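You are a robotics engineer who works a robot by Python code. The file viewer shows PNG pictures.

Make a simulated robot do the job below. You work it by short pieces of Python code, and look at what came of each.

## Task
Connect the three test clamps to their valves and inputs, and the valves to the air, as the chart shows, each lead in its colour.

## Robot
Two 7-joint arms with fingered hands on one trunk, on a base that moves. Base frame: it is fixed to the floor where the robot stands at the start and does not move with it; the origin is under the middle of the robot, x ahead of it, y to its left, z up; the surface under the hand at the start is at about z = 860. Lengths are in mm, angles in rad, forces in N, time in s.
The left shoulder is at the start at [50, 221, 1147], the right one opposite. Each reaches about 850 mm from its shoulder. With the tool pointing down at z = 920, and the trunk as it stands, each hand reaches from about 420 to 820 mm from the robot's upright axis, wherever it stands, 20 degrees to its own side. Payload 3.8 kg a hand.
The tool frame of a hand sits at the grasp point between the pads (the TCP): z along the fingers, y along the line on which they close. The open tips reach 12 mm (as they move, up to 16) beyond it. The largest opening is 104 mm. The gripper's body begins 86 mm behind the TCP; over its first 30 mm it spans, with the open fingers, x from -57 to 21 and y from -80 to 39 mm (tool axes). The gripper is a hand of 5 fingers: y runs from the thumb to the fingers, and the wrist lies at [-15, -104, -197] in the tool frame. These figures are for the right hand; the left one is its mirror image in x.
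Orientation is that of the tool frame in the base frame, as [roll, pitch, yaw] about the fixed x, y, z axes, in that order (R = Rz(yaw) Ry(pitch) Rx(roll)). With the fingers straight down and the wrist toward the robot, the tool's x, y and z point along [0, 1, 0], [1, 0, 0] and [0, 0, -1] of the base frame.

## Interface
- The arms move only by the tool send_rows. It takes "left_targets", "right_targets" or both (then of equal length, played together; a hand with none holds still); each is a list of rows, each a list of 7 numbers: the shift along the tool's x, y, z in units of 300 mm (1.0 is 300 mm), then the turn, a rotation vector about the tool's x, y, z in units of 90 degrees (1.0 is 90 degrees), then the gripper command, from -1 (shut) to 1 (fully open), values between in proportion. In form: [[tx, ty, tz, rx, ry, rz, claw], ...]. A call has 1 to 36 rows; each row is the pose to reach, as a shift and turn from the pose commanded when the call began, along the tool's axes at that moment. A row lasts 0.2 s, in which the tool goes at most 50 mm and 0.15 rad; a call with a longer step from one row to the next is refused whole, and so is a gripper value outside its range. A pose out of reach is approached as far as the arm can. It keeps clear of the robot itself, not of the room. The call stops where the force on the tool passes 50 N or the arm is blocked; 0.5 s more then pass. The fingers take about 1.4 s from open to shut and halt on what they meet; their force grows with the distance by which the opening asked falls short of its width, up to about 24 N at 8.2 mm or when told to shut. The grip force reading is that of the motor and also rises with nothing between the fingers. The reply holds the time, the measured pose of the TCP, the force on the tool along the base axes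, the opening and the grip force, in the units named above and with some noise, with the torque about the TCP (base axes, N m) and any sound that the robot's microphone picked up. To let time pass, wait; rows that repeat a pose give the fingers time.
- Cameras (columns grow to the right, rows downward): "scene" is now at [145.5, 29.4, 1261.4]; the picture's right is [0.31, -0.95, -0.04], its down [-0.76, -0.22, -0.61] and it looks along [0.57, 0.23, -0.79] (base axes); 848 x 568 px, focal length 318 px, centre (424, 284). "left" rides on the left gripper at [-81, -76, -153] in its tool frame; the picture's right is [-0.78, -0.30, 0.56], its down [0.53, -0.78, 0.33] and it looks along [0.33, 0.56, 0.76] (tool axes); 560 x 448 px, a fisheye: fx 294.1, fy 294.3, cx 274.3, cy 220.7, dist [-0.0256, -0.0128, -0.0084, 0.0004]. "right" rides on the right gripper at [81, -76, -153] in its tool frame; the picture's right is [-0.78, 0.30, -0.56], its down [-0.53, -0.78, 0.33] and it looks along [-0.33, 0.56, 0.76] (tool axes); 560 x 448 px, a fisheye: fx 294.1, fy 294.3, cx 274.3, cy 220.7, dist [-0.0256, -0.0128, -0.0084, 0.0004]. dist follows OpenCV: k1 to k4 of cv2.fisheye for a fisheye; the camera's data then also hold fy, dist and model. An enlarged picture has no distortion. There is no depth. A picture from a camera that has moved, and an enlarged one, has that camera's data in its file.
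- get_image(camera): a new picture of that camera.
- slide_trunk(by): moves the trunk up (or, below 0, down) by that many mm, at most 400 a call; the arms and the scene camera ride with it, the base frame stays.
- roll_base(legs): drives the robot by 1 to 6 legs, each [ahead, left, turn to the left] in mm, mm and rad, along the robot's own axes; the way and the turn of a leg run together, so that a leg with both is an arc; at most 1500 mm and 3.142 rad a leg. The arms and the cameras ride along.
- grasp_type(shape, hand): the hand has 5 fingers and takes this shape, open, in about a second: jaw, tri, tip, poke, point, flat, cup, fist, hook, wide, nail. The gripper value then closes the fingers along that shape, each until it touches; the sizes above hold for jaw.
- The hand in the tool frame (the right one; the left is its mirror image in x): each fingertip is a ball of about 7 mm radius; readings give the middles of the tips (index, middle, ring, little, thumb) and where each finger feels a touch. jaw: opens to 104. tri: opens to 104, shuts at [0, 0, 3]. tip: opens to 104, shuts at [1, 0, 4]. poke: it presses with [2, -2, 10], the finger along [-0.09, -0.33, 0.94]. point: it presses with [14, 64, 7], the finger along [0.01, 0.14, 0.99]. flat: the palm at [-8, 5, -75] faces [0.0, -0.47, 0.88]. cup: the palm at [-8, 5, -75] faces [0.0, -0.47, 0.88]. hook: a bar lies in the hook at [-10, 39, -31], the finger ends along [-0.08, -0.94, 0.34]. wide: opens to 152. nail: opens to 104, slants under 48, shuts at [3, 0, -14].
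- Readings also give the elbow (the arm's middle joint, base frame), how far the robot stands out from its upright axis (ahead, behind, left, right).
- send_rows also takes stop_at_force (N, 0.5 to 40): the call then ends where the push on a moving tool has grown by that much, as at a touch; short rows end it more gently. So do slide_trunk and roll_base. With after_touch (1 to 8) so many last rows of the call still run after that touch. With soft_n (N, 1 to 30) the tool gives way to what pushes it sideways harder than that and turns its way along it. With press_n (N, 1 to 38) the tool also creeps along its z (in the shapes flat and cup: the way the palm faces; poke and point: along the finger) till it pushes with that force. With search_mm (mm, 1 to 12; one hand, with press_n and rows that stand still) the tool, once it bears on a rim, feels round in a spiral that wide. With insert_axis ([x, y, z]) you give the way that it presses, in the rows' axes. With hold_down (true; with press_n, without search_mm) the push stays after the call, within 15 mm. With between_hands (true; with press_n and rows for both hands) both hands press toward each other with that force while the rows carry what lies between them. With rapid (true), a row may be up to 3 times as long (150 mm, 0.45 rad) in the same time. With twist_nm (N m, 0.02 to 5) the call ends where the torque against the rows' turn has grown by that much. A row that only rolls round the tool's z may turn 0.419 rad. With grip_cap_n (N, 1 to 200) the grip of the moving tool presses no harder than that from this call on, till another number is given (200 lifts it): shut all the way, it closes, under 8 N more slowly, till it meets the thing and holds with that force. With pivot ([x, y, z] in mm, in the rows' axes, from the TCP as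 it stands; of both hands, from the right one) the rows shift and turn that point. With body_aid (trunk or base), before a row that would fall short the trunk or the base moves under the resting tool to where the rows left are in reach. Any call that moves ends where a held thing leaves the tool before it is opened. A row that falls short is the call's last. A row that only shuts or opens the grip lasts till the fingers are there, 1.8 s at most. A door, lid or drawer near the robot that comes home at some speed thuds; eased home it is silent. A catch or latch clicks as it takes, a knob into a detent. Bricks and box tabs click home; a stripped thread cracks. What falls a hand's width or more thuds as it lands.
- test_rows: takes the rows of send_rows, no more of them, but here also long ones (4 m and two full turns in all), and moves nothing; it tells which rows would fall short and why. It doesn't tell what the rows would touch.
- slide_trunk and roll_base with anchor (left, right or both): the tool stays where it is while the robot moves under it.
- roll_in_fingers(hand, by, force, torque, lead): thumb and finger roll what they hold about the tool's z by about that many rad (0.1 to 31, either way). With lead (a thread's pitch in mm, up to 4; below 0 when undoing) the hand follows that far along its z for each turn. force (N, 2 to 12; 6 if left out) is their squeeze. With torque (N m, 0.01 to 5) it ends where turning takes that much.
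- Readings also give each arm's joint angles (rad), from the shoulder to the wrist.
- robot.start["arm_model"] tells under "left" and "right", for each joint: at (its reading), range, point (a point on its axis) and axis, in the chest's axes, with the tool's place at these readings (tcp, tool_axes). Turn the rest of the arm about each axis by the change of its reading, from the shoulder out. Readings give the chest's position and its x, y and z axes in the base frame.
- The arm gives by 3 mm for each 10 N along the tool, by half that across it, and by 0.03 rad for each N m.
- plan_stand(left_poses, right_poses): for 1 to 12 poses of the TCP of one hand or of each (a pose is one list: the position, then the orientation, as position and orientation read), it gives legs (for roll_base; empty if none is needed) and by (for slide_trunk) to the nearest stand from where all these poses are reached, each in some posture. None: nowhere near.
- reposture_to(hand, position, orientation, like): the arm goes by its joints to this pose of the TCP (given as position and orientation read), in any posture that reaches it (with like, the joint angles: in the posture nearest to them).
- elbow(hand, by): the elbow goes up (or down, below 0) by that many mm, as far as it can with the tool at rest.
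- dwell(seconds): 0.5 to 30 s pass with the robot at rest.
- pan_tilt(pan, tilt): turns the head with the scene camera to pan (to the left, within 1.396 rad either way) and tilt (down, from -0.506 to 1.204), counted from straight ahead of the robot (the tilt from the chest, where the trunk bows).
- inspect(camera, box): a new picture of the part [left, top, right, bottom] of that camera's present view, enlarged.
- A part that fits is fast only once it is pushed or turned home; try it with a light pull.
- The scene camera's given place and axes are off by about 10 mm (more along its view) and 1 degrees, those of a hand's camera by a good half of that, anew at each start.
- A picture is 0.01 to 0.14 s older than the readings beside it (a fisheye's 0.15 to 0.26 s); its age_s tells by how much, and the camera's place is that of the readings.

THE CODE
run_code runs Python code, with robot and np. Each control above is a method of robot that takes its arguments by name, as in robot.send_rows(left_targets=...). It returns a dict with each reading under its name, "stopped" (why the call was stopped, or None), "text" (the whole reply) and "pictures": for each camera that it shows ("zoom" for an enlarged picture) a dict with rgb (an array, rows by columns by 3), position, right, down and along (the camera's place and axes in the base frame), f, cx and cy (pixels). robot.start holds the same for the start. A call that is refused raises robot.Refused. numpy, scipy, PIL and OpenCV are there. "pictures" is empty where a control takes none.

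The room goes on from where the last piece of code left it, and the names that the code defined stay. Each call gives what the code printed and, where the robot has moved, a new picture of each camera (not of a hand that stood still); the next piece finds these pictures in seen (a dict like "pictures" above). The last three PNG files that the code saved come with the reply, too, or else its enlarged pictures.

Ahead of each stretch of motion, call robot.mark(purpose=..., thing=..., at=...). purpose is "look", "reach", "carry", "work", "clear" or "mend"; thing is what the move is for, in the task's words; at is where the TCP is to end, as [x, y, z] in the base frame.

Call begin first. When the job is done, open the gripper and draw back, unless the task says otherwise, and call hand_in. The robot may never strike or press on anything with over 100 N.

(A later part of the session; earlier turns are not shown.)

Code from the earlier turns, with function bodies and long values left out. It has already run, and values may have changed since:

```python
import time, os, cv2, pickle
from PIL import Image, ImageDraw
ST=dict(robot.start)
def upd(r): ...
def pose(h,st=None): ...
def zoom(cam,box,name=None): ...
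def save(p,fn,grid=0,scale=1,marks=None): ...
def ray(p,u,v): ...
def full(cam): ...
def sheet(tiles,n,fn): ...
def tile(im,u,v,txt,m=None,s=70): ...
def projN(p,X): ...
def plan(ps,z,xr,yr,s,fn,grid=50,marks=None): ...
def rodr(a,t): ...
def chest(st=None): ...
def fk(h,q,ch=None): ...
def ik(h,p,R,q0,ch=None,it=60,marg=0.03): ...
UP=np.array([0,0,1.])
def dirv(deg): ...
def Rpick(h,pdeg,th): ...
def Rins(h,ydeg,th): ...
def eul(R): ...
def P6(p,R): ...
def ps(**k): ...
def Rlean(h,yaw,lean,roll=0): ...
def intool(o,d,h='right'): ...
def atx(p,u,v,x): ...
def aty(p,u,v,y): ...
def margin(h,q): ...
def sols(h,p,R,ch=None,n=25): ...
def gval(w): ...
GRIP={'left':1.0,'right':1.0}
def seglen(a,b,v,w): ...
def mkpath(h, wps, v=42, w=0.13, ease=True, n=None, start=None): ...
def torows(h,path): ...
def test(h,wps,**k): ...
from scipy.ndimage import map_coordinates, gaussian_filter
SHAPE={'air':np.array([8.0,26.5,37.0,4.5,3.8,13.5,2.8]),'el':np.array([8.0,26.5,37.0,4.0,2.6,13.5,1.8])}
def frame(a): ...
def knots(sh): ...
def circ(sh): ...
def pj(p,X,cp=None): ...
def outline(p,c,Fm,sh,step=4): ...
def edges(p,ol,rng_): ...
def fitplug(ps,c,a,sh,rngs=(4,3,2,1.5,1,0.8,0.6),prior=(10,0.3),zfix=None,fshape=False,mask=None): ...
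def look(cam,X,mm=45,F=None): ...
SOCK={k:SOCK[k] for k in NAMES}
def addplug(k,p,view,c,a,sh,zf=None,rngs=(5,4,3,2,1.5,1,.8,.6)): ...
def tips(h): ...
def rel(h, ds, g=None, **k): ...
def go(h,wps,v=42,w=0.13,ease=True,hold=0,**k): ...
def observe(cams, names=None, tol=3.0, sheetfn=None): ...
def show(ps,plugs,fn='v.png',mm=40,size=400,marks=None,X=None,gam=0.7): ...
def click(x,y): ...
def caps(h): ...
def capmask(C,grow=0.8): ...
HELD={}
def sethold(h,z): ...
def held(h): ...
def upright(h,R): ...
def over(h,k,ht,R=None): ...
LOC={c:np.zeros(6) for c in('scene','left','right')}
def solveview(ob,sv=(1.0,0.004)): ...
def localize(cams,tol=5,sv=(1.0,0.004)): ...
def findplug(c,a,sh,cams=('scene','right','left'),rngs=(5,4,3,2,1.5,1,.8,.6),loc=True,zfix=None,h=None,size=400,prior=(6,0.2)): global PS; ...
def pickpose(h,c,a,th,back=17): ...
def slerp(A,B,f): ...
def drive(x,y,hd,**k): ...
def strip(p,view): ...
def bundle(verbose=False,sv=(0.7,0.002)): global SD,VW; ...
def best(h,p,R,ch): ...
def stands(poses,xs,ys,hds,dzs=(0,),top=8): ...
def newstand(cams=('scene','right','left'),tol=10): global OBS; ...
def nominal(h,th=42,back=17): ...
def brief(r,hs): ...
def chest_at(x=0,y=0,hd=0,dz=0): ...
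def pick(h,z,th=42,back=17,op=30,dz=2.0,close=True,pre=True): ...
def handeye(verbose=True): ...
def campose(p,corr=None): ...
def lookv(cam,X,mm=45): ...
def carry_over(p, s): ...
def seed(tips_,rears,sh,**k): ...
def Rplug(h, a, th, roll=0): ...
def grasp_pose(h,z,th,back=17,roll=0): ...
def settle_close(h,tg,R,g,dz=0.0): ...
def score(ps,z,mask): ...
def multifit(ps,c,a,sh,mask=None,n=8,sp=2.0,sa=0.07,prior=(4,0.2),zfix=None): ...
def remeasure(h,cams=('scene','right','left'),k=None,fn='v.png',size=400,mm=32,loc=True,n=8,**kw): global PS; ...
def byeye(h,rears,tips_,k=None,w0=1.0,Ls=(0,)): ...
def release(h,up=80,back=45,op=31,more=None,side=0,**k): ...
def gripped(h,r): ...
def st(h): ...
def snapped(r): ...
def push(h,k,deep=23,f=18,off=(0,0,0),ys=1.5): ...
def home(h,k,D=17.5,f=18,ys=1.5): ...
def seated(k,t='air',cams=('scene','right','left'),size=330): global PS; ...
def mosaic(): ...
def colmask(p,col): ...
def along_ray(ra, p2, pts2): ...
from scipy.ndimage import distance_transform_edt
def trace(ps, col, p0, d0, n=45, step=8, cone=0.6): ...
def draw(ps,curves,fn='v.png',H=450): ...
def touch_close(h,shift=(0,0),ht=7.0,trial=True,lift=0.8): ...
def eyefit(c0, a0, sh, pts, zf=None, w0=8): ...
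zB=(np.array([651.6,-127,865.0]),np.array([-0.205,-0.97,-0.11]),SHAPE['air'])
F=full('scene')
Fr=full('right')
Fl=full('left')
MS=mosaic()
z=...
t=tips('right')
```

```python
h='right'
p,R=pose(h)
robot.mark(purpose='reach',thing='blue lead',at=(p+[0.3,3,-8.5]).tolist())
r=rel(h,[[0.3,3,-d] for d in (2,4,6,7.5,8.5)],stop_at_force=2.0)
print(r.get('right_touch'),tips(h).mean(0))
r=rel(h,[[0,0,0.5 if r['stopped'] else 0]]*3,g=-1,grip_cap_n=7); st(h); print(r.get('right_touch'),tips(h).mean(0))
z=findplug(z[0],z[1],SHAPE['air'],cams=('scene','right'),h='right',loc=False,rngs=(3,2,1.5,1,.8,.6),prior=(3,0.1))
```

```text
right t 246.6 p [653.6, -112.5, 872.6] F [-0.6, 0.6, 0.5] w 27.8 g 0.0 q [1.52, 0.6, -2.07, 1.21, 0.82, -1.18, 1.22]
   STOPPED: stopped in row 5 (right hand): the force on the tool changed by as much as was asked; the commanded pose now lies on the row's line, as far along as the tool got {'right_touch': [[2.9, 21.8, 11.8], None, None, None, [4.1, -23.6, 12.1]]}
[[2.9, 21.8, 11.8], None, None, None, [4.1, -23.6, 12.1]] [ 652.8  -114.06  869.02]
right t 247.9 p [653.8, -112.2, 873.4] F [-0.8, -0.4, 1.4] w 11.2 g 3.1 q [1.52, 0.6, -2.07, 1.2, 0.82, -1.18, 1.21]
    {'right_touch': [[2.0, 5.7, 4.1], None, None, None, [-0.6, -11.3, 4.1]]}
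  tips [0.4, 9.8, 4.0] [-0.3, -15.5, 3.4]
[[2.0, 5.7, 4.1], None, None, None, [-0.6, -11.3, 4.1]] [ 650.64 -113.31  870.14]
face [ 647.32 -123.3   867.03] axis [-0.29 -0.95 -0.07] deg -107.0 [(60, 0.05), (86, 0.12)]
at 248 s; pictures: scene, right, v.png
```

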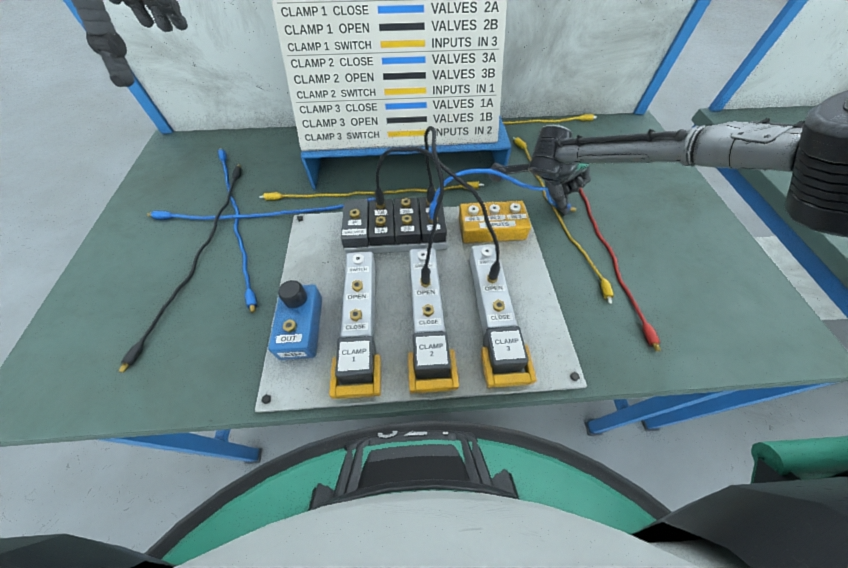

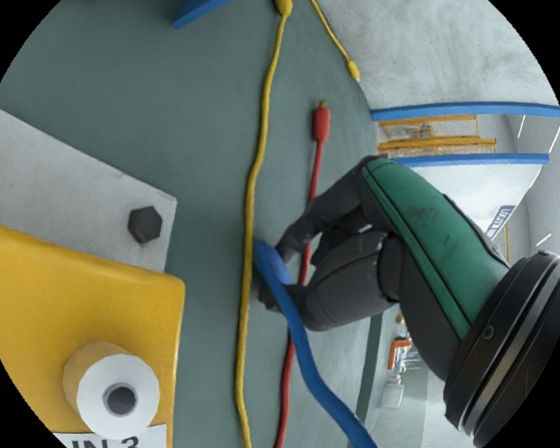

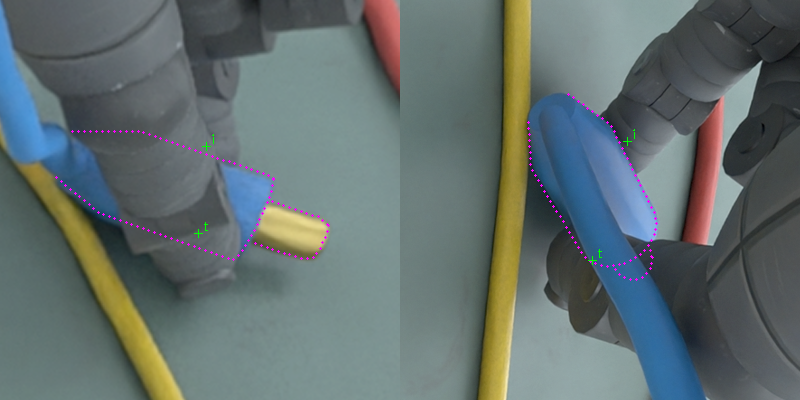

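```python
p,R=pose(h); t=tips(h).mean(0); tl=R.T@(t-p)
R1=rodr(UP,np.radians(46))@R; g1=np.array([633,-143,t[2]+0.8]); p1=g1-R1@tl
Rm=rodr(UP,np.radians(16))@R; gm=np.array([643,-131,t[2]+1.5]); pm=gm-Rm@tl
W=[(pm,Rm,-1,12),(p1,R1,-1,12)]
print(test(h,W,w=0.11))
robot.mark(purpose='carry',thing='blue lead',at=p1.tolist())
r=go(h,W,w=0.11,hold=1); st(h); print(r.get('right_touch'))
z=findplug(g1+11*dirv(-58)-[0,0,4],dirv(-58),SHAPE['air'],cams=('scene','right'),h='right',loc=True,prior=(5,0.2))
```

```text
every row is in reach
right fingertips at the last pose, as now bent (base frame): [[643.0, -136.0, 869.0], [623.0, -128.0, 923.0], [625.0, -139.0, 938.0], [628.0, -145.0, 948.0], [622.0, -151.0, 871.0]]
right t 250.3 p [635.4, -141.1, 872.1] F [0.5, -0.7, -0.5] w 11.5 g 2.9 q [1.62, 1.02, -2.18, 1.57, 0.52, -0.55, 0.77]
    {'right_touch': [[2.0, 6.4, 4.0], None, None, None, [-0.2, -10.6, 4.8]]}
  err [ 1.   -1.14 -2.1 ] [ 0.22 -0.22  0.29]
  tips [0.4, 9.8, 4.0] [-0.3, -15.5, 3.4]
[[2.0, 6.4, 4.0], None, None, None, [-0.2, -10.6, 4.8]]
scene n=15 was 0.16 now 0.05/0.17 ; right n=0
face [ 638.1  -153.37  866.3 ] axis [ 0.47 -0.88 -0.07] deg -61.7 [(65, 0.03), (84, 0.06)]
at 250 s; pictures: scene, right, v.png
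```

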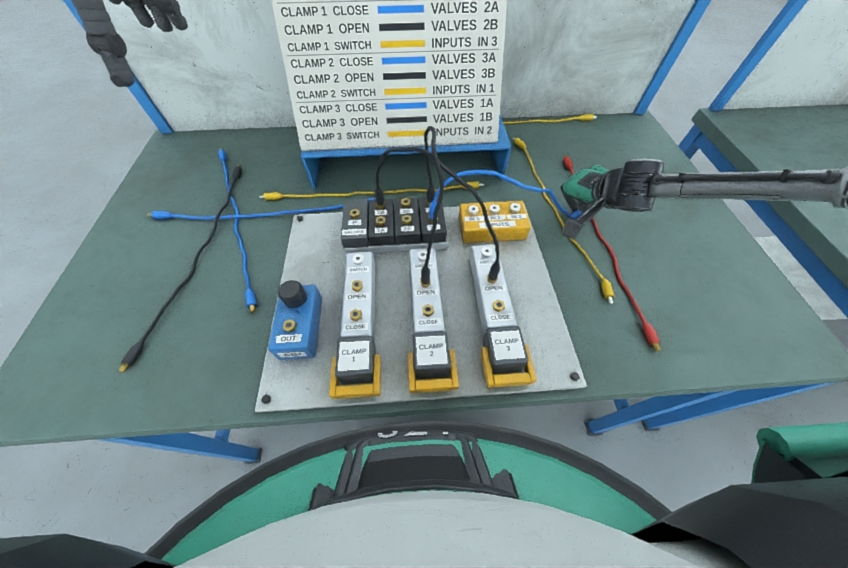

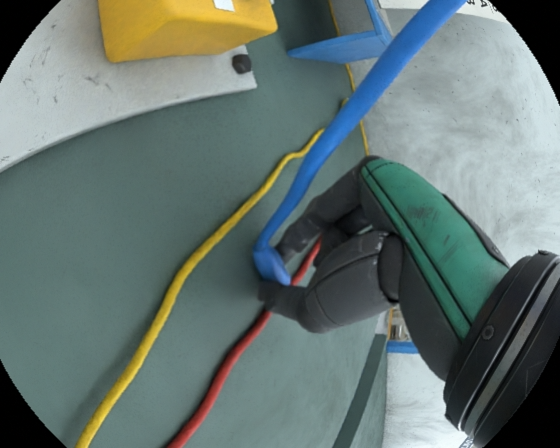

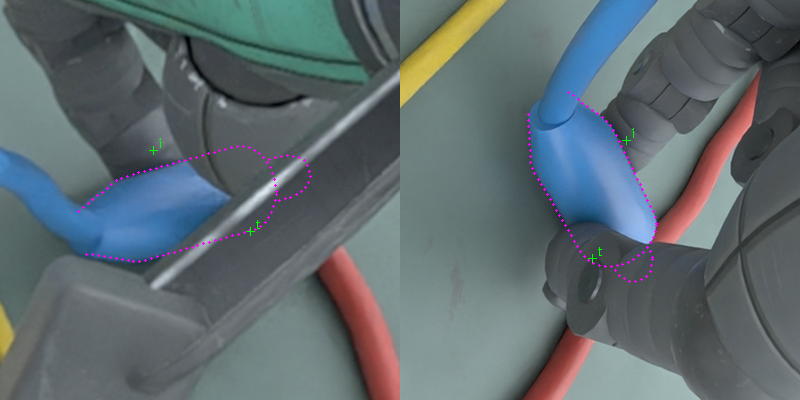

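```python
zf=(z[0].copy(),dirv(-61),SHAPE['air']); zf[0][2]=865.6
tg,R,g=grasp_pose(h,zf,40,17)
cam=tg+R@np.array([88,-91,-162]); print('cam',cam,'tg',tg)
p,R0=pose(h)
robot.mark(purpose='reach',thing='blue lead',at=tg.tolist())
P=[(p,R0,gval(27))]; GRIP[h]=gval(27)
P+=mkpath(h,[(tg+[0,0,8],R,gval(27),8)],w=0.1); P+=[P[-1]]*2
r=upd(robot.send_rows(**{h+'_targets':torows(h,P)},grip_cap_n=200)); brief(r,[h])
z=findplug(zf[0],zf[1],SHAPE['air'],cams=('scene','right'),h='right',loc=True,prior=(5,0.25)); print(tips(h).mean(0), z[0]-17*z[1])
```

```text
cam [461.5  -22.46 905.16] tg [ 628.68 -136.36  868.44]
right t 253.1 p [627.1, -135.9, 878.5] F [0.0, -0.8, -0.4] w 25.2 g 0.0 q [1.5, 0.9, -2.14, 1.65, 0.16, -1.03, 0.95]
scene n=15 was 0.12 now 0.04/0.18 ; right n=0
face [ 632.82 -153.88  866.85] axis [-0.2  -0.98  0.04] deg -101.6 [(5, 0.33), (132, 0.02)]
[ 627.51 -139.32  876.54] [ 636.23 -137.24  866.22]
at 253 s; pictures: scene, right, v.png
```

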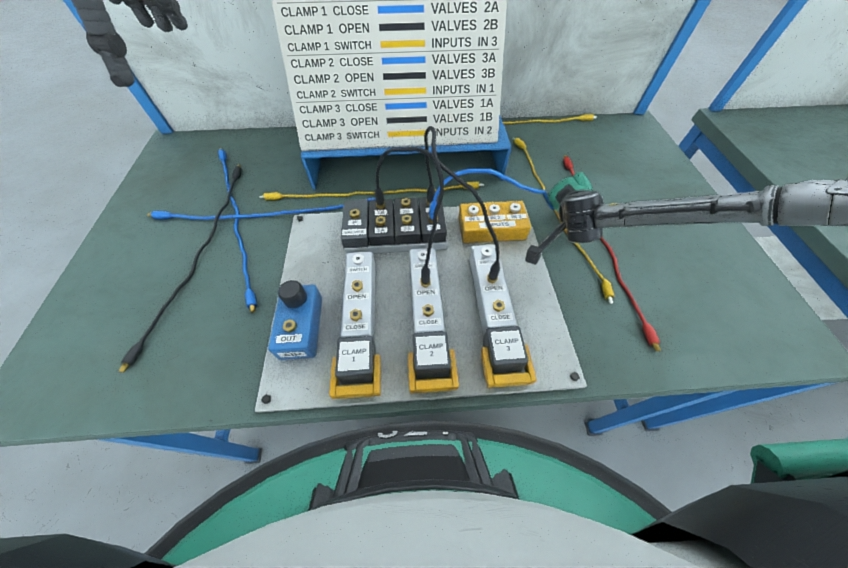

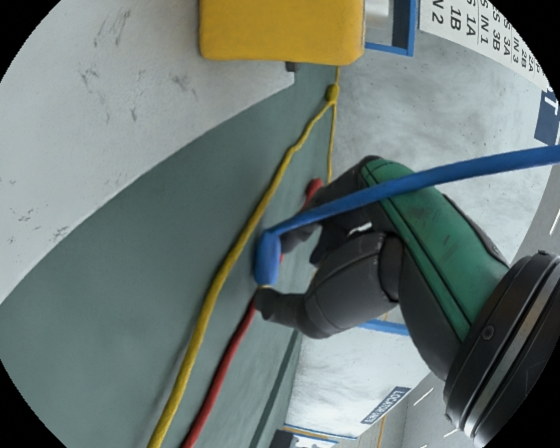

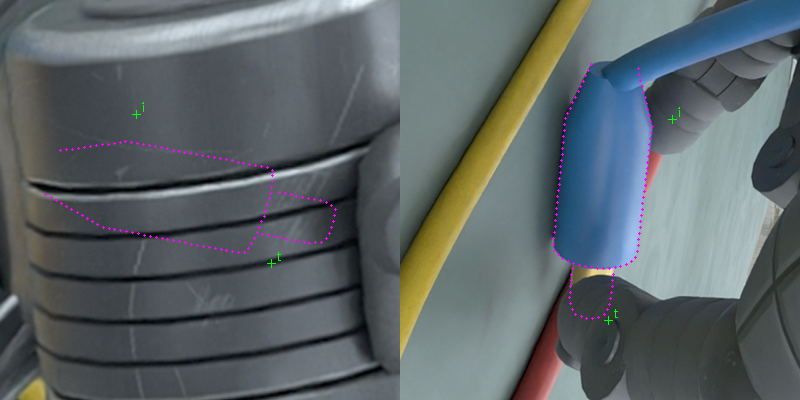

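```python
localize(['scene','left'])
a=zoom('scene',[420,130,640,277]); a['vw']=LOC['scene'].copy(); save(a,'a.png')
b=zoom('right',[220,60,560,332]); b['vw']=np.zeros(6); b['bytool']=True; save(b,'b.png')
rear=z[0]-37*z[1]
TR=trace([a,b],'blue',rear,[0.3,0.4,0.8],n=22,step=8,cone=0.7); print(np.round(TR[::2]))
p,R=pose(h); print(np.round((TR[::2]-p)@R))
```

```text
scene n=15 was 0.14 now 0.04/0.19 ; left n=10 was 0.60 now 0.05/0.18
[[ 640. -118.  865.]
 [ 645. -113.  880.]
 [ 656. -112.  890.]
 [ 671. -119.  887.]
 [ 685. -125.  885.]
 [ 699. -132.  883.]
 [ 714. -138.  881.]
 [ 728. -145.  879.]
 [ 743. -151.  878.]
 [ 757. -158.  875.]
 [ 772. -165.  874.]
 [ 786. -171.  873.]]
[[ 16.  20.   1.]
 [  6.  26. -10.]
 [ -4.  37. -12.]
 [-11.  46.  -1.]
 [-17.  56.  10.]
 [-24.  65.  21.]
 [-30.  75.  32.]
 [-37.  84.  43.]
 [-44.  94.  54.]
 [-51. 103.  65.]
 [-58. 113.  76.]
 [-65. 122.  86.]]
at 253 s; pictures: a.png, b.png
```

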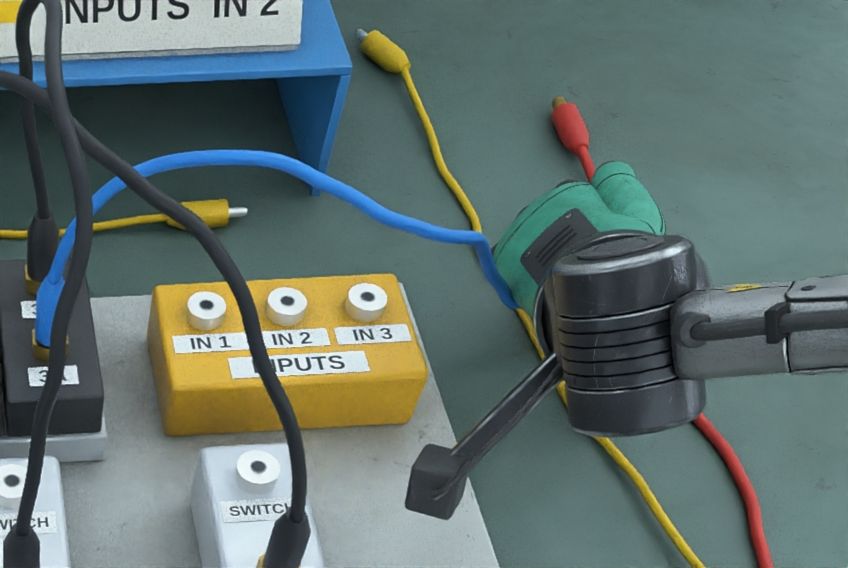

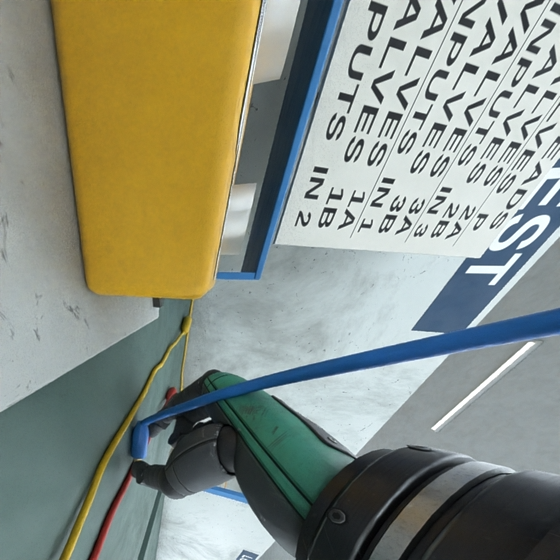

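```python
def epi(pa,pts,pbs,col,zr=(858,1150)):
    DT=[distance_transform_edt(~colmask(p,col))-distance_transform_edt(colmask(p,col)) for p in pbs]; out=[]
    for x,y in pts:
        o,d=ray(pa,x,y); zs=np.arange(zr[0],zr[1],1.0); X=o+((zs-o[2])/d[2])[:,None]*d; c=0
        for p,dt in zip(pbs,DT):
            u,v=projN(p,X); c=c+map_coordinates(dt,[v,u],order=1,cval=50)
        j=np.argmin(c); out.append(X[j]); print((x,y),np.round(X[j]),round(c[j],1))
    return np.array(out)
Fr=full('right'); Fr['vw']=np.zeros(6); Fr['bytool']=True
C=epi(a,[(510,300),(495,275),(483,245),(440,233),(380,212),(320,180),(270,160)],[Fr],'blue',zr=(858,1020))
print(np.round((C-p)@R))
```

```text
(510, 300) [581. -59. 925.] -4.6
(495, 275) [571. -43. 949.] -1.9
(483, 245) [558. -27. 978.] -5.1
(440, 233) [615. -24. 935.] 42.9
(380, 212) [643.   2. 923.] -2.9
(320, 180) [650.  37. 935.] -2.8
(270, 160) [723.  55. 890.] 44.0
[[  22.   -3.  -98.]
 [  16.   -4. -128.]
 [   7.   -8. -163.]
 [  23.   44. -116.]
 [  39.   81. -115.]
 [  47.  104. -143.]
 [  69.  176. -100.]]
at 253 s; pictures: none, as the robot has not moved
```

```python
im=Image.fromarray(cv2.resize(np.asarray(Fr['rgb']).astype(np.uint8),None,fx=2,fy=2,interpolation=cv2.INTER_CUBIC)); d=ImageDraw.Draw(im)
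for k,(x,y) in enumerate([(512,303),(495,275),(483,243),(440,233),(380,212)]):
    o,dd=ray(a,x,y); zs=np.arange(860,1030,10.); X=o+((zs-o[2])/dd[2])[:,None]*dd; u,v=projN(Fr,X)
    d.line([(2*i,2*j) for i,j in zip(u,v)],fill=(255,0,255))
    for i,j,zz in zip(u[::2],v[::2],zs[::2]): d.text((2*i,2*j),f'{k}:{int(zz)}',fill=(255,255,0))
im.save('a.png')
```

```text
at 253 s; pictures: a.png
```

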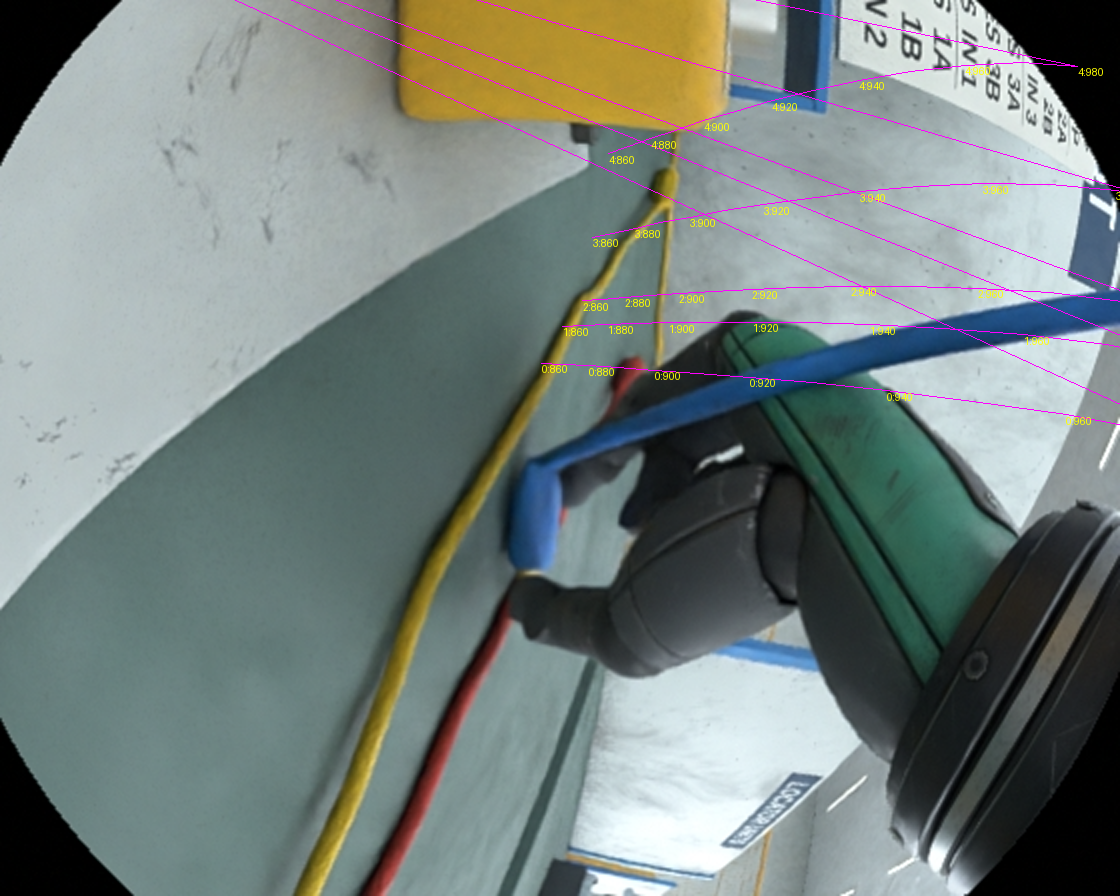

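```python
zf=(np.r_[z[0][:2],865.5],dirv(-100),SHAPE['air'])
tg,R,g=grasp_pose(h,zf,54,17)
print('cam',tg+R@np.array([88,-91,-162]),'tg',tg)
tgm,Rm,_=grasp_pose(h,(zf[0],dirv(-72)),51,17); print('cam mid',tgm+Rm@np.array([88,-91,-162]))
W=[(tgm+[-4,0,17],Rm,gval(27),15),(tg+[0,0,13],R,gval(27),15)]
print(test(h,W))
robot.mark(purpose='mend',thing='blue lead',at=tg.tolist())
r=go(h,W,hold=2)
z=findplug(zf[0],zf[1],SHAPE['air'],cams=('scene','right'),h='right',loc=True,prior=(5,0.25)); print(tips(h).mean(0), z[0]-17*z[1])
```

```text
cam [575.34  44.21 948.18] tg [ 636.06 -135.48  868.85]
cam mid [487.8   -2.06 939.27]
every row is in reach
right fingertips at the last pose, as now bent (base frame): [[656.0, -141.0, 878.0], [637.0, -115.0, 924.0], [632.0, -121.0, 941.0], [630.0, -127.0, 952.0], [615.0, -133.0, 879.0]]
right t 255.3 p [637.6, -133.4, 881.6] F [0.2, -0.1, 0.2] w 25.2 g 0.1 q [1.45, 0.68, -1.94, 1.31, 0.66, -1.32, 1.12]
  err [ 1.54  2.08 -0.25] [-0.13  0.14  0.18]
scene n=15 was 0.12 now 0.04/0.11 ; right n=1
face [ 634.37 -160.11  860.  ] axis [-0.23 -0.96 -0.17] deg -103.5 [(69, 0.18), (41, 0.14)]
[ 635.87 -135.77  878.94] [ 638.27 -143.81  862.83]
at 255 s; pictures: scene, right, v.png
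```

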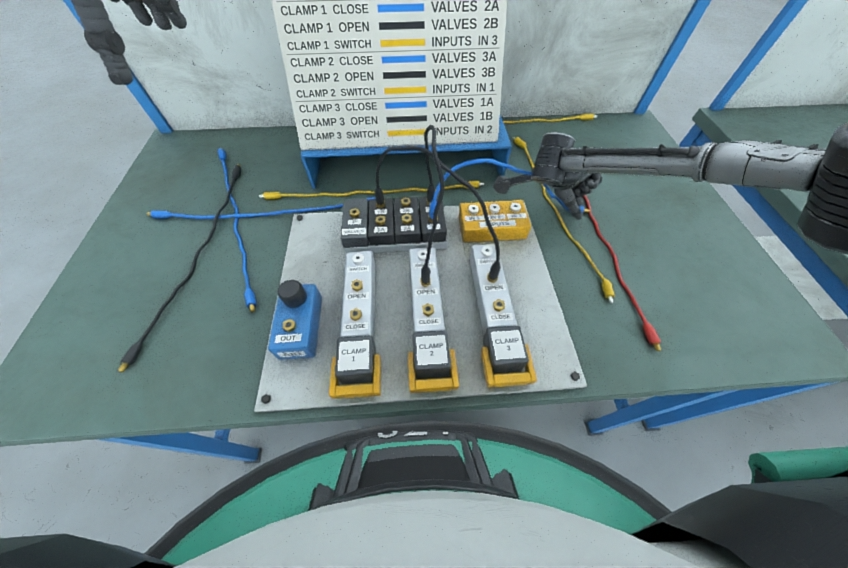

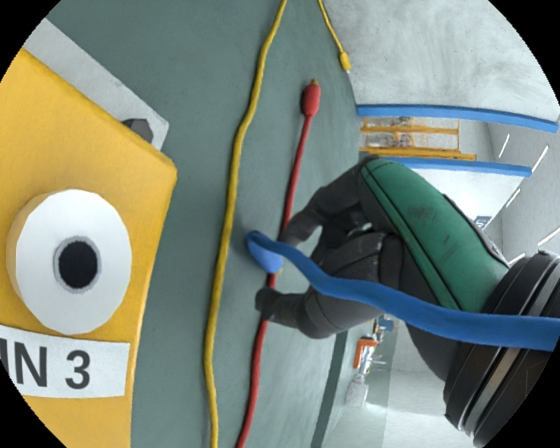

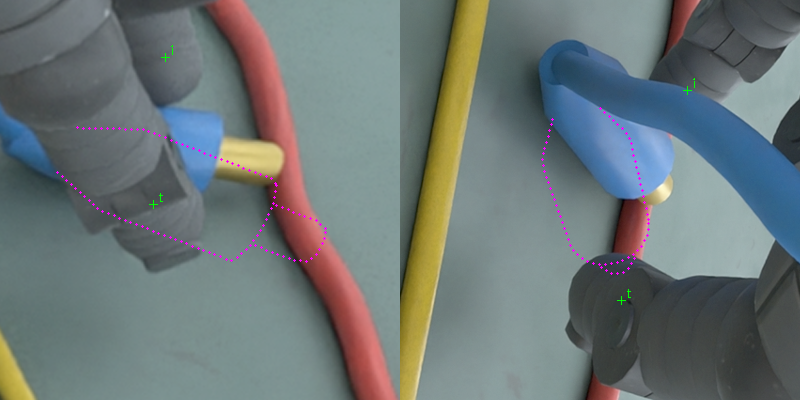

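```python
c0,a0,sh=eyefit([640,-150,865.5],dirv(-90),SHAPE['air'],[(279,164,13),(658,191,13),(563,66,-37)],zf=865.5)
z=findplug(c0,a0,SHAPE['air'],cams=('scene','right'),h='right',loc=False,rngs=(2,1.5,1,.8,.6),prior=(3,0.1)); print(tips(h).mean(0), z[0]-17*z[1])
```

```text
eye [ 645.24 -152.03  865.89] [-0.08 -1.   -0.01] -94.4 res 0.57
face [ 645.43 -151.15  865.61] axis [-0.1  -1.   -0.02] deg -95.6 [(71, 0.17), (107, 0.08)]
[ 635.87 -135.77  878.94] [ 647.08 -134.24  865.94]
at 255 s; pictures: v.png
```

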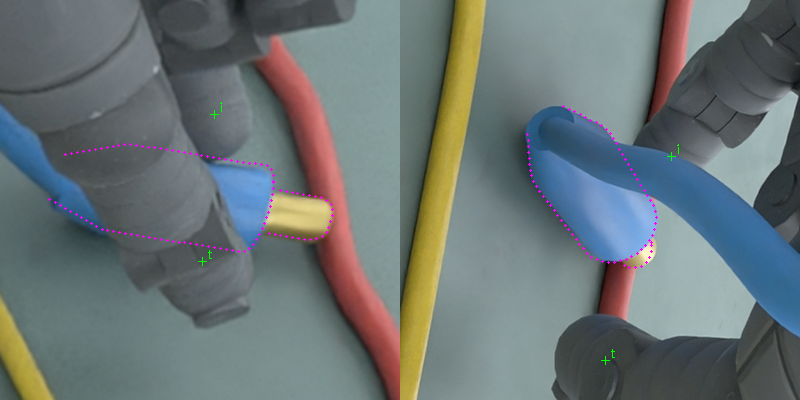

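```python
zf=(z[0].copy(),dirv(-96),SHAPE['air'])
tg,R,g=grasp_pose(h,zf,54,17)
r=go(h,[(tg+[0,0,12],R,gval(27),7),(tg+[0,0,6.5],R,gval(27),5)],hold=2)
z=findplug(zf[0],zf[1],SHAPE['air'],cams=('scene','right'),h='right',loc=True,prior=(5,0.25)); print(tips(h).mean(0), z[0]-17*z[1])
```

```text
right t 256.9 p [645.9, -134.0, 876.1] F [0.2, -0.1, 0.9] w 25.2 g 0.1 q [1.44, 0.68, -1.95, 1.29, 0.63, -1.25, 1.1]
  err [-1.48 -1.43  0.65] [ 0.06 -0.17 -0.34]
scene n=15 was 0.12 now 0.04/0.12 ; right n=1
face [ 648.35 -151.19  867.01] axis [-0.22 -0.97 -0.02] deg -102.9 [(69, 0.17), (123, 0.06)]
[ 644.33 -136.46  873.42] [ 652.15 -134.62  867.3 ]
at 257 s; pictures: scene, right, v.png
```

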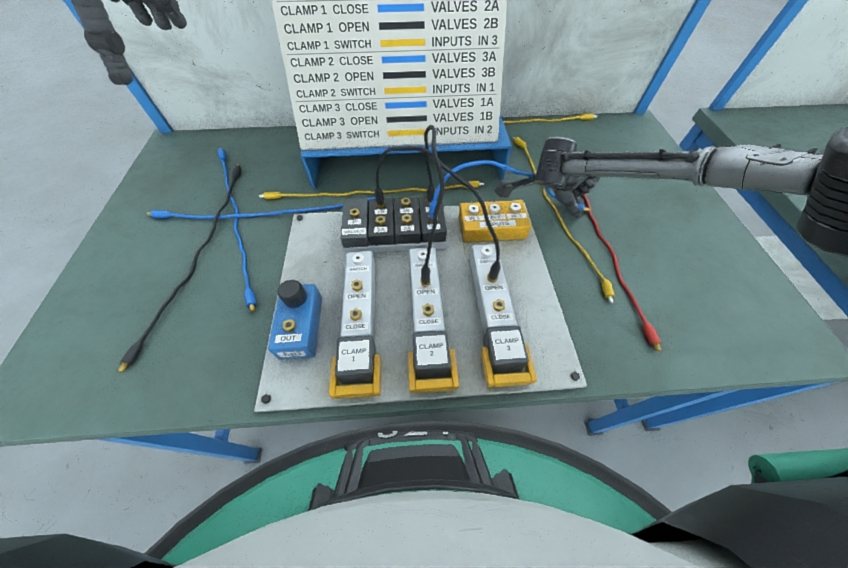

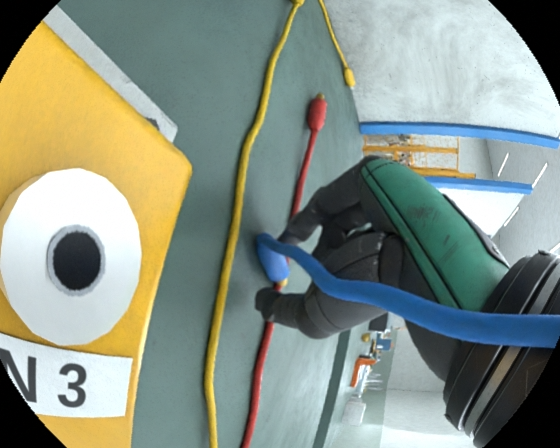

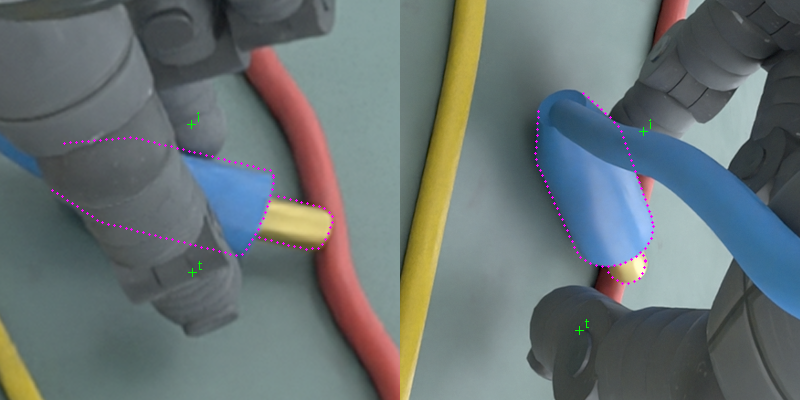

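```python
p,R=pose(h); t=tips(h).mean(0); tl=R.T@(t-p)
R1=rodr(UP,np.radians(-5))@R; g1=np.array([650.5,-134.8,t[2]]); p1=g1-R1@tl
P=[(p1-[0,0,d],R1,GRIP[h]) for d in (0.5,2,3.5,4.7,5.7)]
r=upd(robot.send_rows(**{h+'_targets':torows(h,P)},stop_at_force=2.0)); brief(r,[h]); print(tips(h).mean(0))
r=rel(h,[[0,0,0.4 if r['stopped'] else 0]]*3,g=-1,grip_cap_n=7); st(h); print(r.get('right_touch'),tips(h).mean(0))
z=findplug(z[0],z[1],SHAPE['air'],cams=('scene','right'),h='right',loc=False,prior=(4,0.15)); sethold(h,z); print(HELD[h][:2], z[0]-17*z[1])
```

```text
right t 258.5 p [652.4, -133.4, 871.6] F [0.9, 0.0, 1.8] w 25.2 g 0.0 q [1.41, 0.62, -1.92, 1.18, 0.67, -1.28, 1.11]
   STOPPED: stopped in row 5 (right hand): the force on the tool changed by as much as was asked; the commanded pose now lies on the row's line, as far along as the tool got {'right_touch': [[3.1, 20.7, 12.9], None, None, None, [3.3, -24.9, 11.4]]}
[ 650.65 -136.44  869.06]
right t 259.6 p [651.7, -132.1, 872.3] F [-0.4, 0.1, -0.1] w 8.6 g 7.0 q [1.41, 0.62, -1.92, 1.18, 0.67, -1.29, 1.11]
    {'right_touch': [[1.7, 7.3, 4.4], None, None, None, [-0.9, -9.5, 5.1]]}
  tips [1.2, 11.7, 3.7] [-1.5, -14.8, 3.3]
[[1.7, 7.3, 4.4], None, None, None, [-0.9, -9.5, 5.1]] [ 649.78 -133.94  869.55]
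face [ 643.73 -148.42  866.46] axis [-0.39 -0.92 -0.04] deg -113.0 [(85, 0.03), (67, 0.08)]
(array([-10.79,  -4.75,  15.  ]), array([-0.77, -0.21,  0.61])) [ 650.36 -132.79  867.21]
at 260 s; pictures: scene, right, v.png
```

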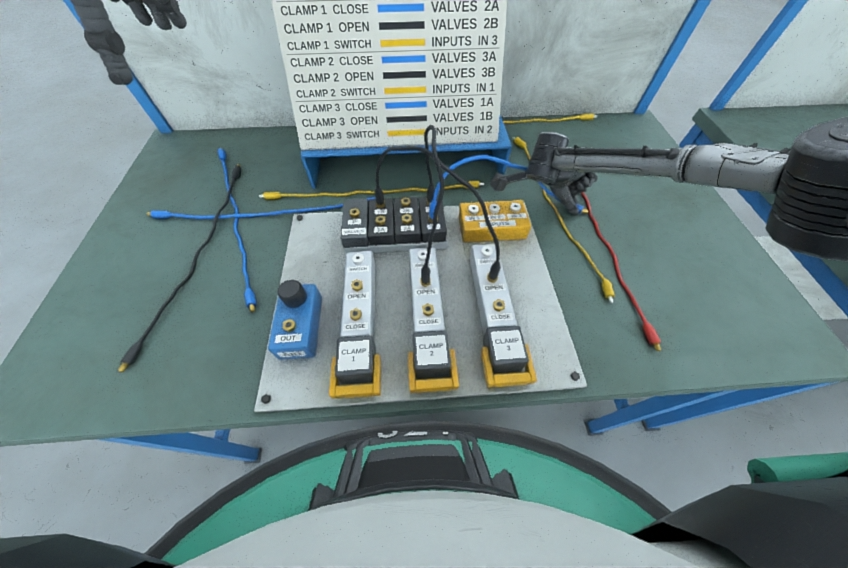

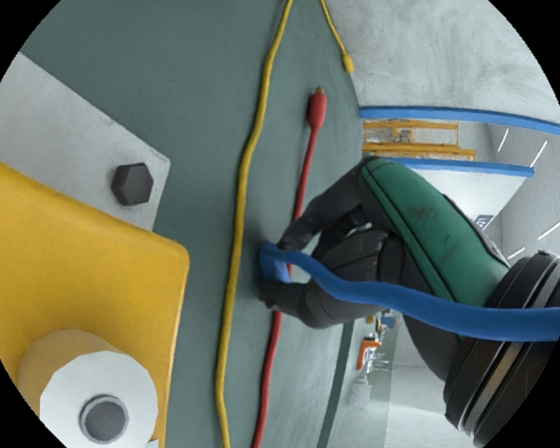

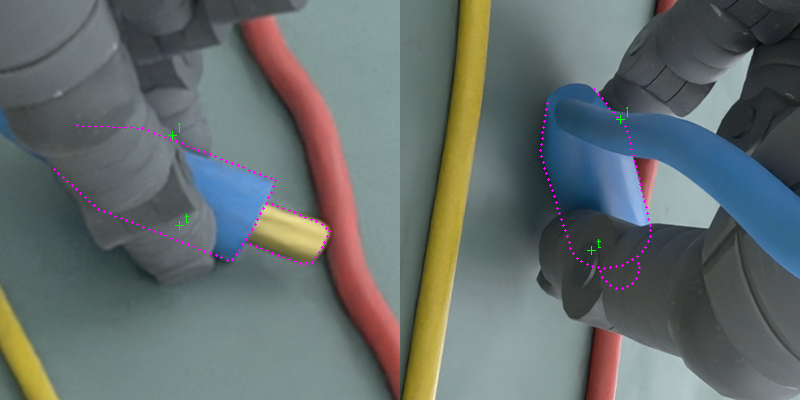

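```python
p,R=pose(h); t=tips(h).mean(0); tl=R.T@(t-p)
def at(g,R): return np.array(g,float)-R@tl
Ra=Rpick(h,-66,54); Rb=Rpick(h,-60,47); Rc=Rpick(h,-60,38)
W=[(at([642,-138,t[2]+1.2],Ra),Ra,-1,10),(at([641,-139,t[2]-0.8],Rb),Rb,-1,10),(at([641,-139,t[2]-2.0],Rc),Rc,-1,10)]
for q in W: print('cam',q[0]+q[1]@np.array([88,-91,-162]))
print(test(h,W,w=0.11))
robot.mark(purpose='carry',thing='blue lead',at=W[-1][0].tolist())
r=go(h,W,w=0.1,hold=2); st(h); print(r.get('right_touch'),tips(h).mean(0))
z=findplug(np.array([641,-139,866])+17*dirv(-70),dirv(-70),SHAPE['air'],cams=('right',),h='right',loc=False,prior=(2,0.25)); sethold(h,z); print(HELD[h][:2], z[0]-17*z[1])
```

```text
cam [491.71 -20.36 952.83]
cam [474.86 -30.14 929.67]
cam [471.19 -23.78 899.98]
every row is in reach
right fingertips at the last pose, as now bent (base frame): [[653.0, -133.0, 866.0], [623.0, -108.0, 907.0], [621.0, -114.0, 925.0], [621.0, -116.0, 937.0], [630.0, -146.0, 868.0]]
right t 262.4 p [641.7, -135.5, 872.2] F [-0.6, 0.3, 2.3] w 6.9 g 7.0 q [1.43, 0.87, -2.07, 1.57, 0.12, -1.02, 0.91]
    {'right_touch': [[1.2, 7.2, 4.3], None, None, None, [-2.5, -10.3, 3.9]]}
  err [0.78 0.26 2.62] [-0.02  0.22 -0.16]
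  tips [1.2, 11.7, 3.7] [-2.0, -14.7, 3.7]
[[1.2, 7.2, 4.3], None, None, None, [-2.5, -10.3, 3.9]] [ 641.96 -138.99  870.24]
face [ 651.73 -157.1   869.77] axis [ 0.38 -0.92  0.12] deg -67.4 [(65, 0.04)]
(array([-12.72,  -2.04,  20.18]), array([-0.7 , -0.12,  0.7 ])) [ 645.23 -141.52  867.79]
at 262 s; pictures: scene, right, v.png
```

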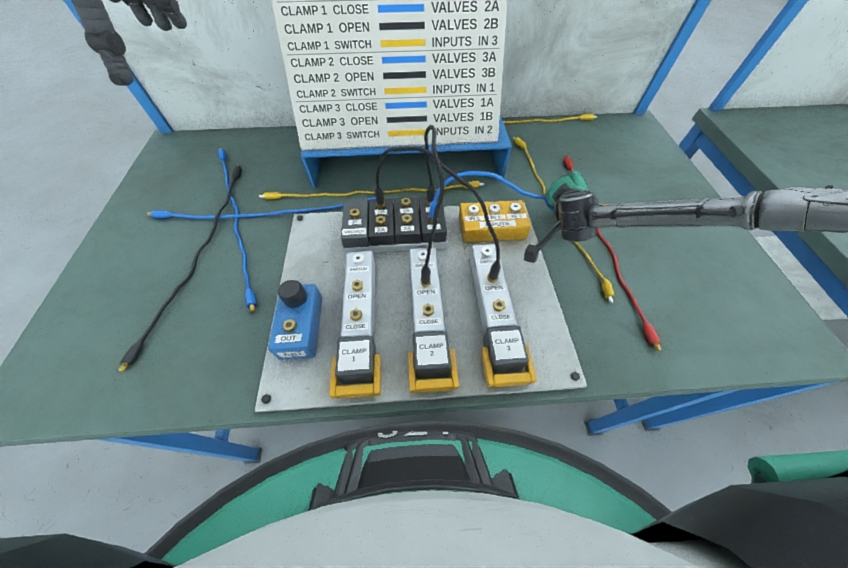

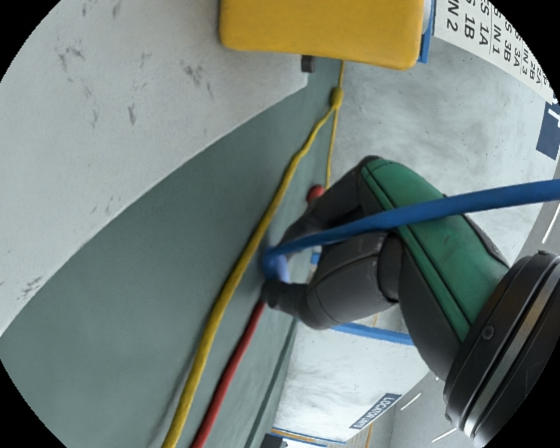

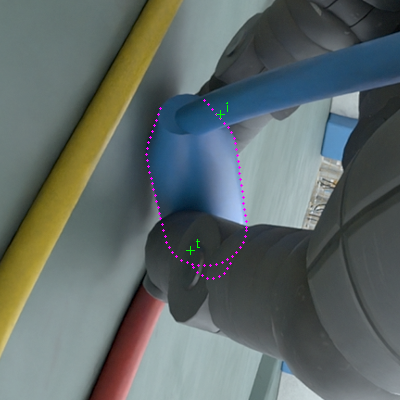

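```python
robot.mark(purpose='reach',thing='blue lead',at=(pose(h)[0]-[0,0,3]).tolist())
r=rel(h,[[0,0,-d] for d in (1,2,3,3.6)],stop_at_force=3.5); st(h); print(r.get('right_touch'),tips(h).mean(0))
c,a_,sh=held(h)
z=findplug(np.r_[c[:2],866.5],dirv(-67),SHAPE['air'],cams=('right',),h='right',loc=False,prior=(2,0.25)); sethold(h,z); print(HELD[h][:2], z[0]-17*z[1])
```

```text
right t 263.7 p [642.4, -135.8, 870.5] F [0.1, 0.7, 1.0] w 6.9 g 7.5 q [1.42, 0.87, -2.06, 1.57, 0.12, -1.01, 0.91]
   STOPPED: stopped in row 4 (right hand): the force on the tool changed by as much as was asked; the commanded pose now lies on the row's line, as far along as the tool got {'right_touch': [[1.0, 6.6, 3.8], None, None, None, [-2.8, -9.2, 4.7]]}
  tips [1.2, 11.7, 3.7] [-2.0, -14.7, 3.7]
[[1.0, 6.6, 3.8], None, None, None, [-2.8, -9.2, 4.7]] [ 642.66 -139.29  868.54]
face [ 651.67 -157.29  866.84] axis [ 0.38 -0.93  0.01] deg -67.7 [(63, 0.03)]
(array([-11.45,  -2.63,  20.56]), array([-0.62, -0.13,  0.78])) [ 645.22 -141.56  866.71]
at 264 s; pictures: scene, v.png
```

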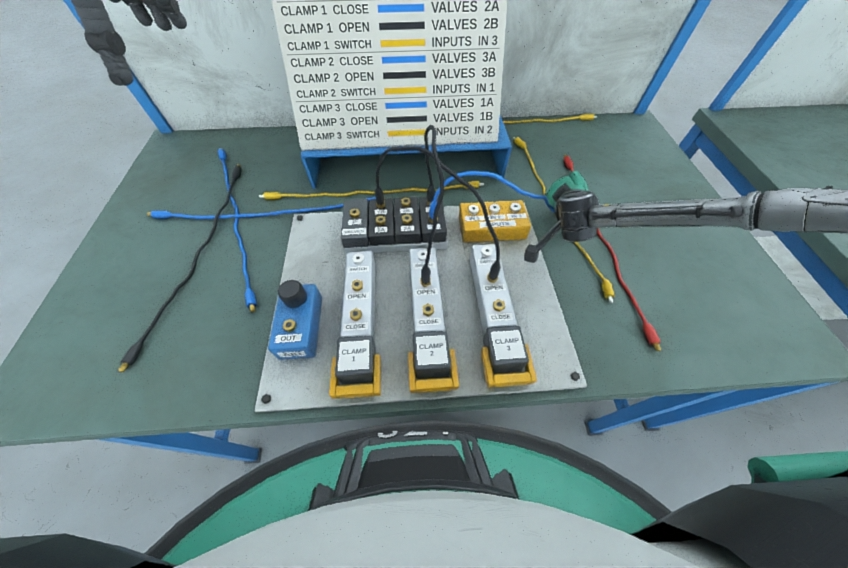

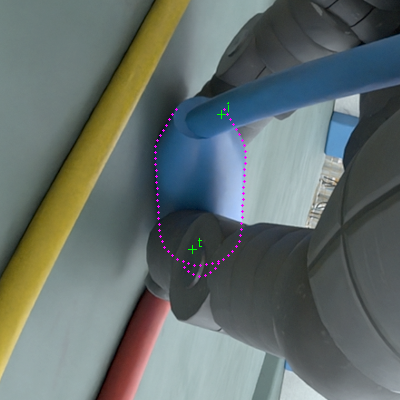

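```python
robot.mark(purpose='carry',thing='blue lead',at=(pose(h)[0]+[0,0,25]).tolist())
r=rel(h,[[0,0,d] for d in (0.3,0.5,3,8,16,23,25,25)],g=-1,grip_cap_n=15); st(h); print(r.get('right_touch'),tips(h).mean(0))
z=remeasure(h,cams=('right','scene'),loc=False)
```

```text
right t 265.3 p [642.6, -136.0, 894.0] F [-0.1, -0.3, 0.2] w 7.0 g 15.0 q [1.46, 0.92, -2.05, 1.63, 0.15, -1.03, 0.85]
    {'right_touch': [[3.1, 6.6, 4.5], None, None, None, [-3.2, -7.7, 2.8]]}
  tips [4.2, 9.8, 4.1] [-4.3, -12.1, 2.6]
[[3.1, 6.6, 4.5], None, None, None, [-3.2, -7.7, 2.8]] [ 642.92 -138.88  891.97]
scores [(35, 0.0), (31, 3.5), (30, 3.1), (30, 2.9), (29, 3.2)]
tool face [-10.02  -5.57  13.85] axis [-0.68 -0.07  0.73] | base axis [ 0.43 -0.9   0.08] fit [(48, 0.09), (24, 0.16)]
at 265 s; pictures: scene, right, v.png
```

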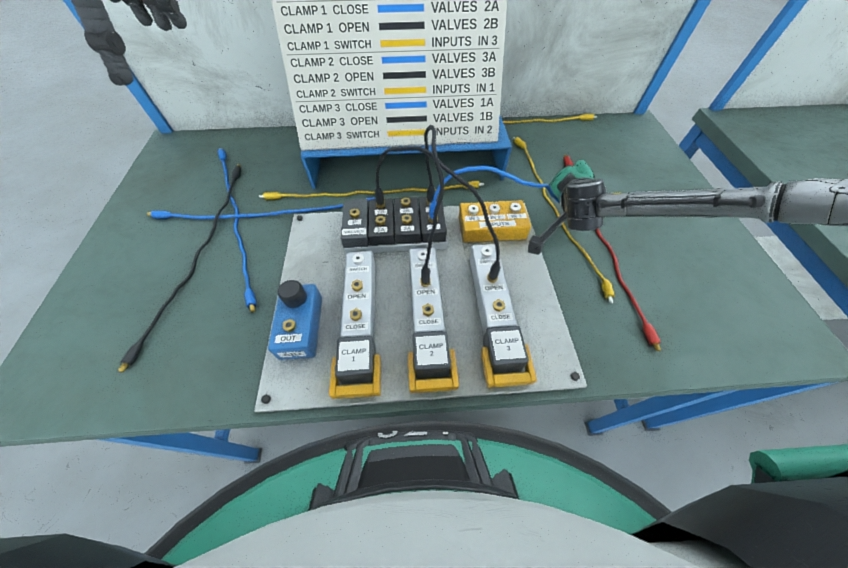

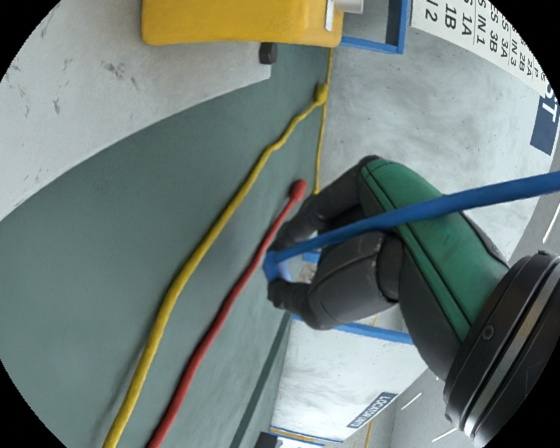

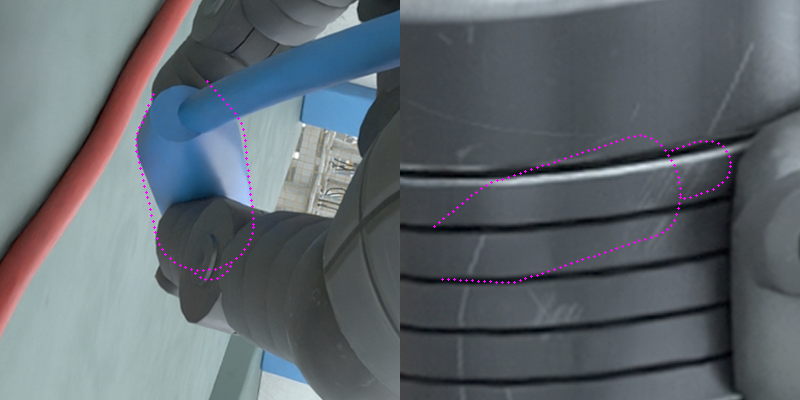

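```python
HELD[h]=(np.array([-11.5,-3,18.5]),np.array([-0.66,-0.08,0.747]),SHAPE['air'])
for yd in (-5,10,25,40):
    p1,R1=over(h,'C2',14,Rins(h,yd,42))
    for nm,ch in (('here',chest()),('-40,131,0',chest_at(-40,131,0,100)),('-60,150,0',chest_at(-60,150,0,100)),('-40,200,0',chest_at(-40,200,0,100)),('-40,131,15',chest_at(-40,131,15,100))):
        b=best(h,p1,R1,ch); b2=best(h,p1+[40,-20,220],R1,ch); print(yd,nm,round(b[0],2),None if b[1] is None else np.round(b[1],2),None if b[1] is None else np.round(b[2]),round(b2[0],2))
print(ST['right_joint angles'], ST['robot x, y, heading'])
```

```text
-5 here -1 None None -1
-5 -40,131,0 0.17 [ 1.79  0.66 -2.32  2.34 -0.02 -0.94  2.78] [ 226. -251. 1276.] 0.14
-5 -60,150,0 0.21 [ 1.77  0.76 -2.3   2.31 -0.02 -0.84  2.71] [ 190. -254. 1270.] 0.19
-5 -40,200,0 0.11 [ 1.79  1.   -2.37  2.41 -0.11 -0.76  2.61] [ 158. -255. 1264.] 0.09
-5 -40,131,15 -1 None None -1
10 here -1 None None -1
10 -40,131,0 0.26 [ 1.66  0.85 -2.17  2.26  0.03 -0.55  2.4 ] [ 194. -291. 1247.] 0.25
10 -60,150,0 0.3 [ 1.66  0.91 -2.15  2.21  0.09 -0.46  2.32] [ 162. -284. 1246.] 0.31
10 -40,200,0 0.22 [ 1.7   1.12 -2.23  2.3   0.07 -0.37  2.22] [ 132. -272. 1249.] 0.23
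10 -40,131,15 0.08 [ 1.81  1.16 -2.41  2.43 -0.14 -0.67  2.53] [ 238. -290. 1259.] 0.04
25 here 0.12 [ 1.62  1.15 -2.21  2.39  0.05 -0.39  2.14] [ 253. -314. 1241.] 0.09
25 -40,131,0 0.39 [ 1.29  0.95 -1.73  2.12  0.9  -0.35  1.24] [ 164. -309. 1188.] 0.41
25 -60,150,0 0.45 [ 0.95  0.97 -1.32  2.06  1.19 -0.48  0.8 ] [ 115. -294. 1142.] 0.48
25 -40,200,0 0.37 [ 1.57  1.13 -2.04  2.15  1.42 -0.18  0.74] [ 131. -272. 1234.] 0.4
25 -40,131,15 0.2 [ 0.81  1.3  -1.3   2.31  0.66 -0.39  1.39] [ 186. -319. 1184.] 0.19
40 here 0.26 [ 1.52  1.15 -2.03  2.25  1.27 -0.19  0.8 ] [ 253. -313. 1230.] 0.26
40 -40,131,0 0.56 [ 0.95  0.87 -1.28  1.95  1.62 -0.61  0.28] [ 153. -293. 1131.] 0.6
40 -60,150,0 0.63 [ 0.94  0.88 -1.24  1.89  1.73 -0.65  0.15] [ 131. -276. 1132.] 0.68
40 -40,200,0 0.54 [ 0.87  1.05 -1.19  1.97  1.86 -0.65  0.01] [ 115. -259. 1148.] 0.59
40 -40,131,15 0.35 [ 1.46  1.24 -1.92  2.16  1.72 -0.23  0.36] [ 221. -303. 1225.] 0.37
[1.463, 0.916, -2.046, 1.627, 0.154, -1.031, 0.85] [7.6, 130.1, 0.17]
at 265 s; pictures: none, as the robot has not moved
```

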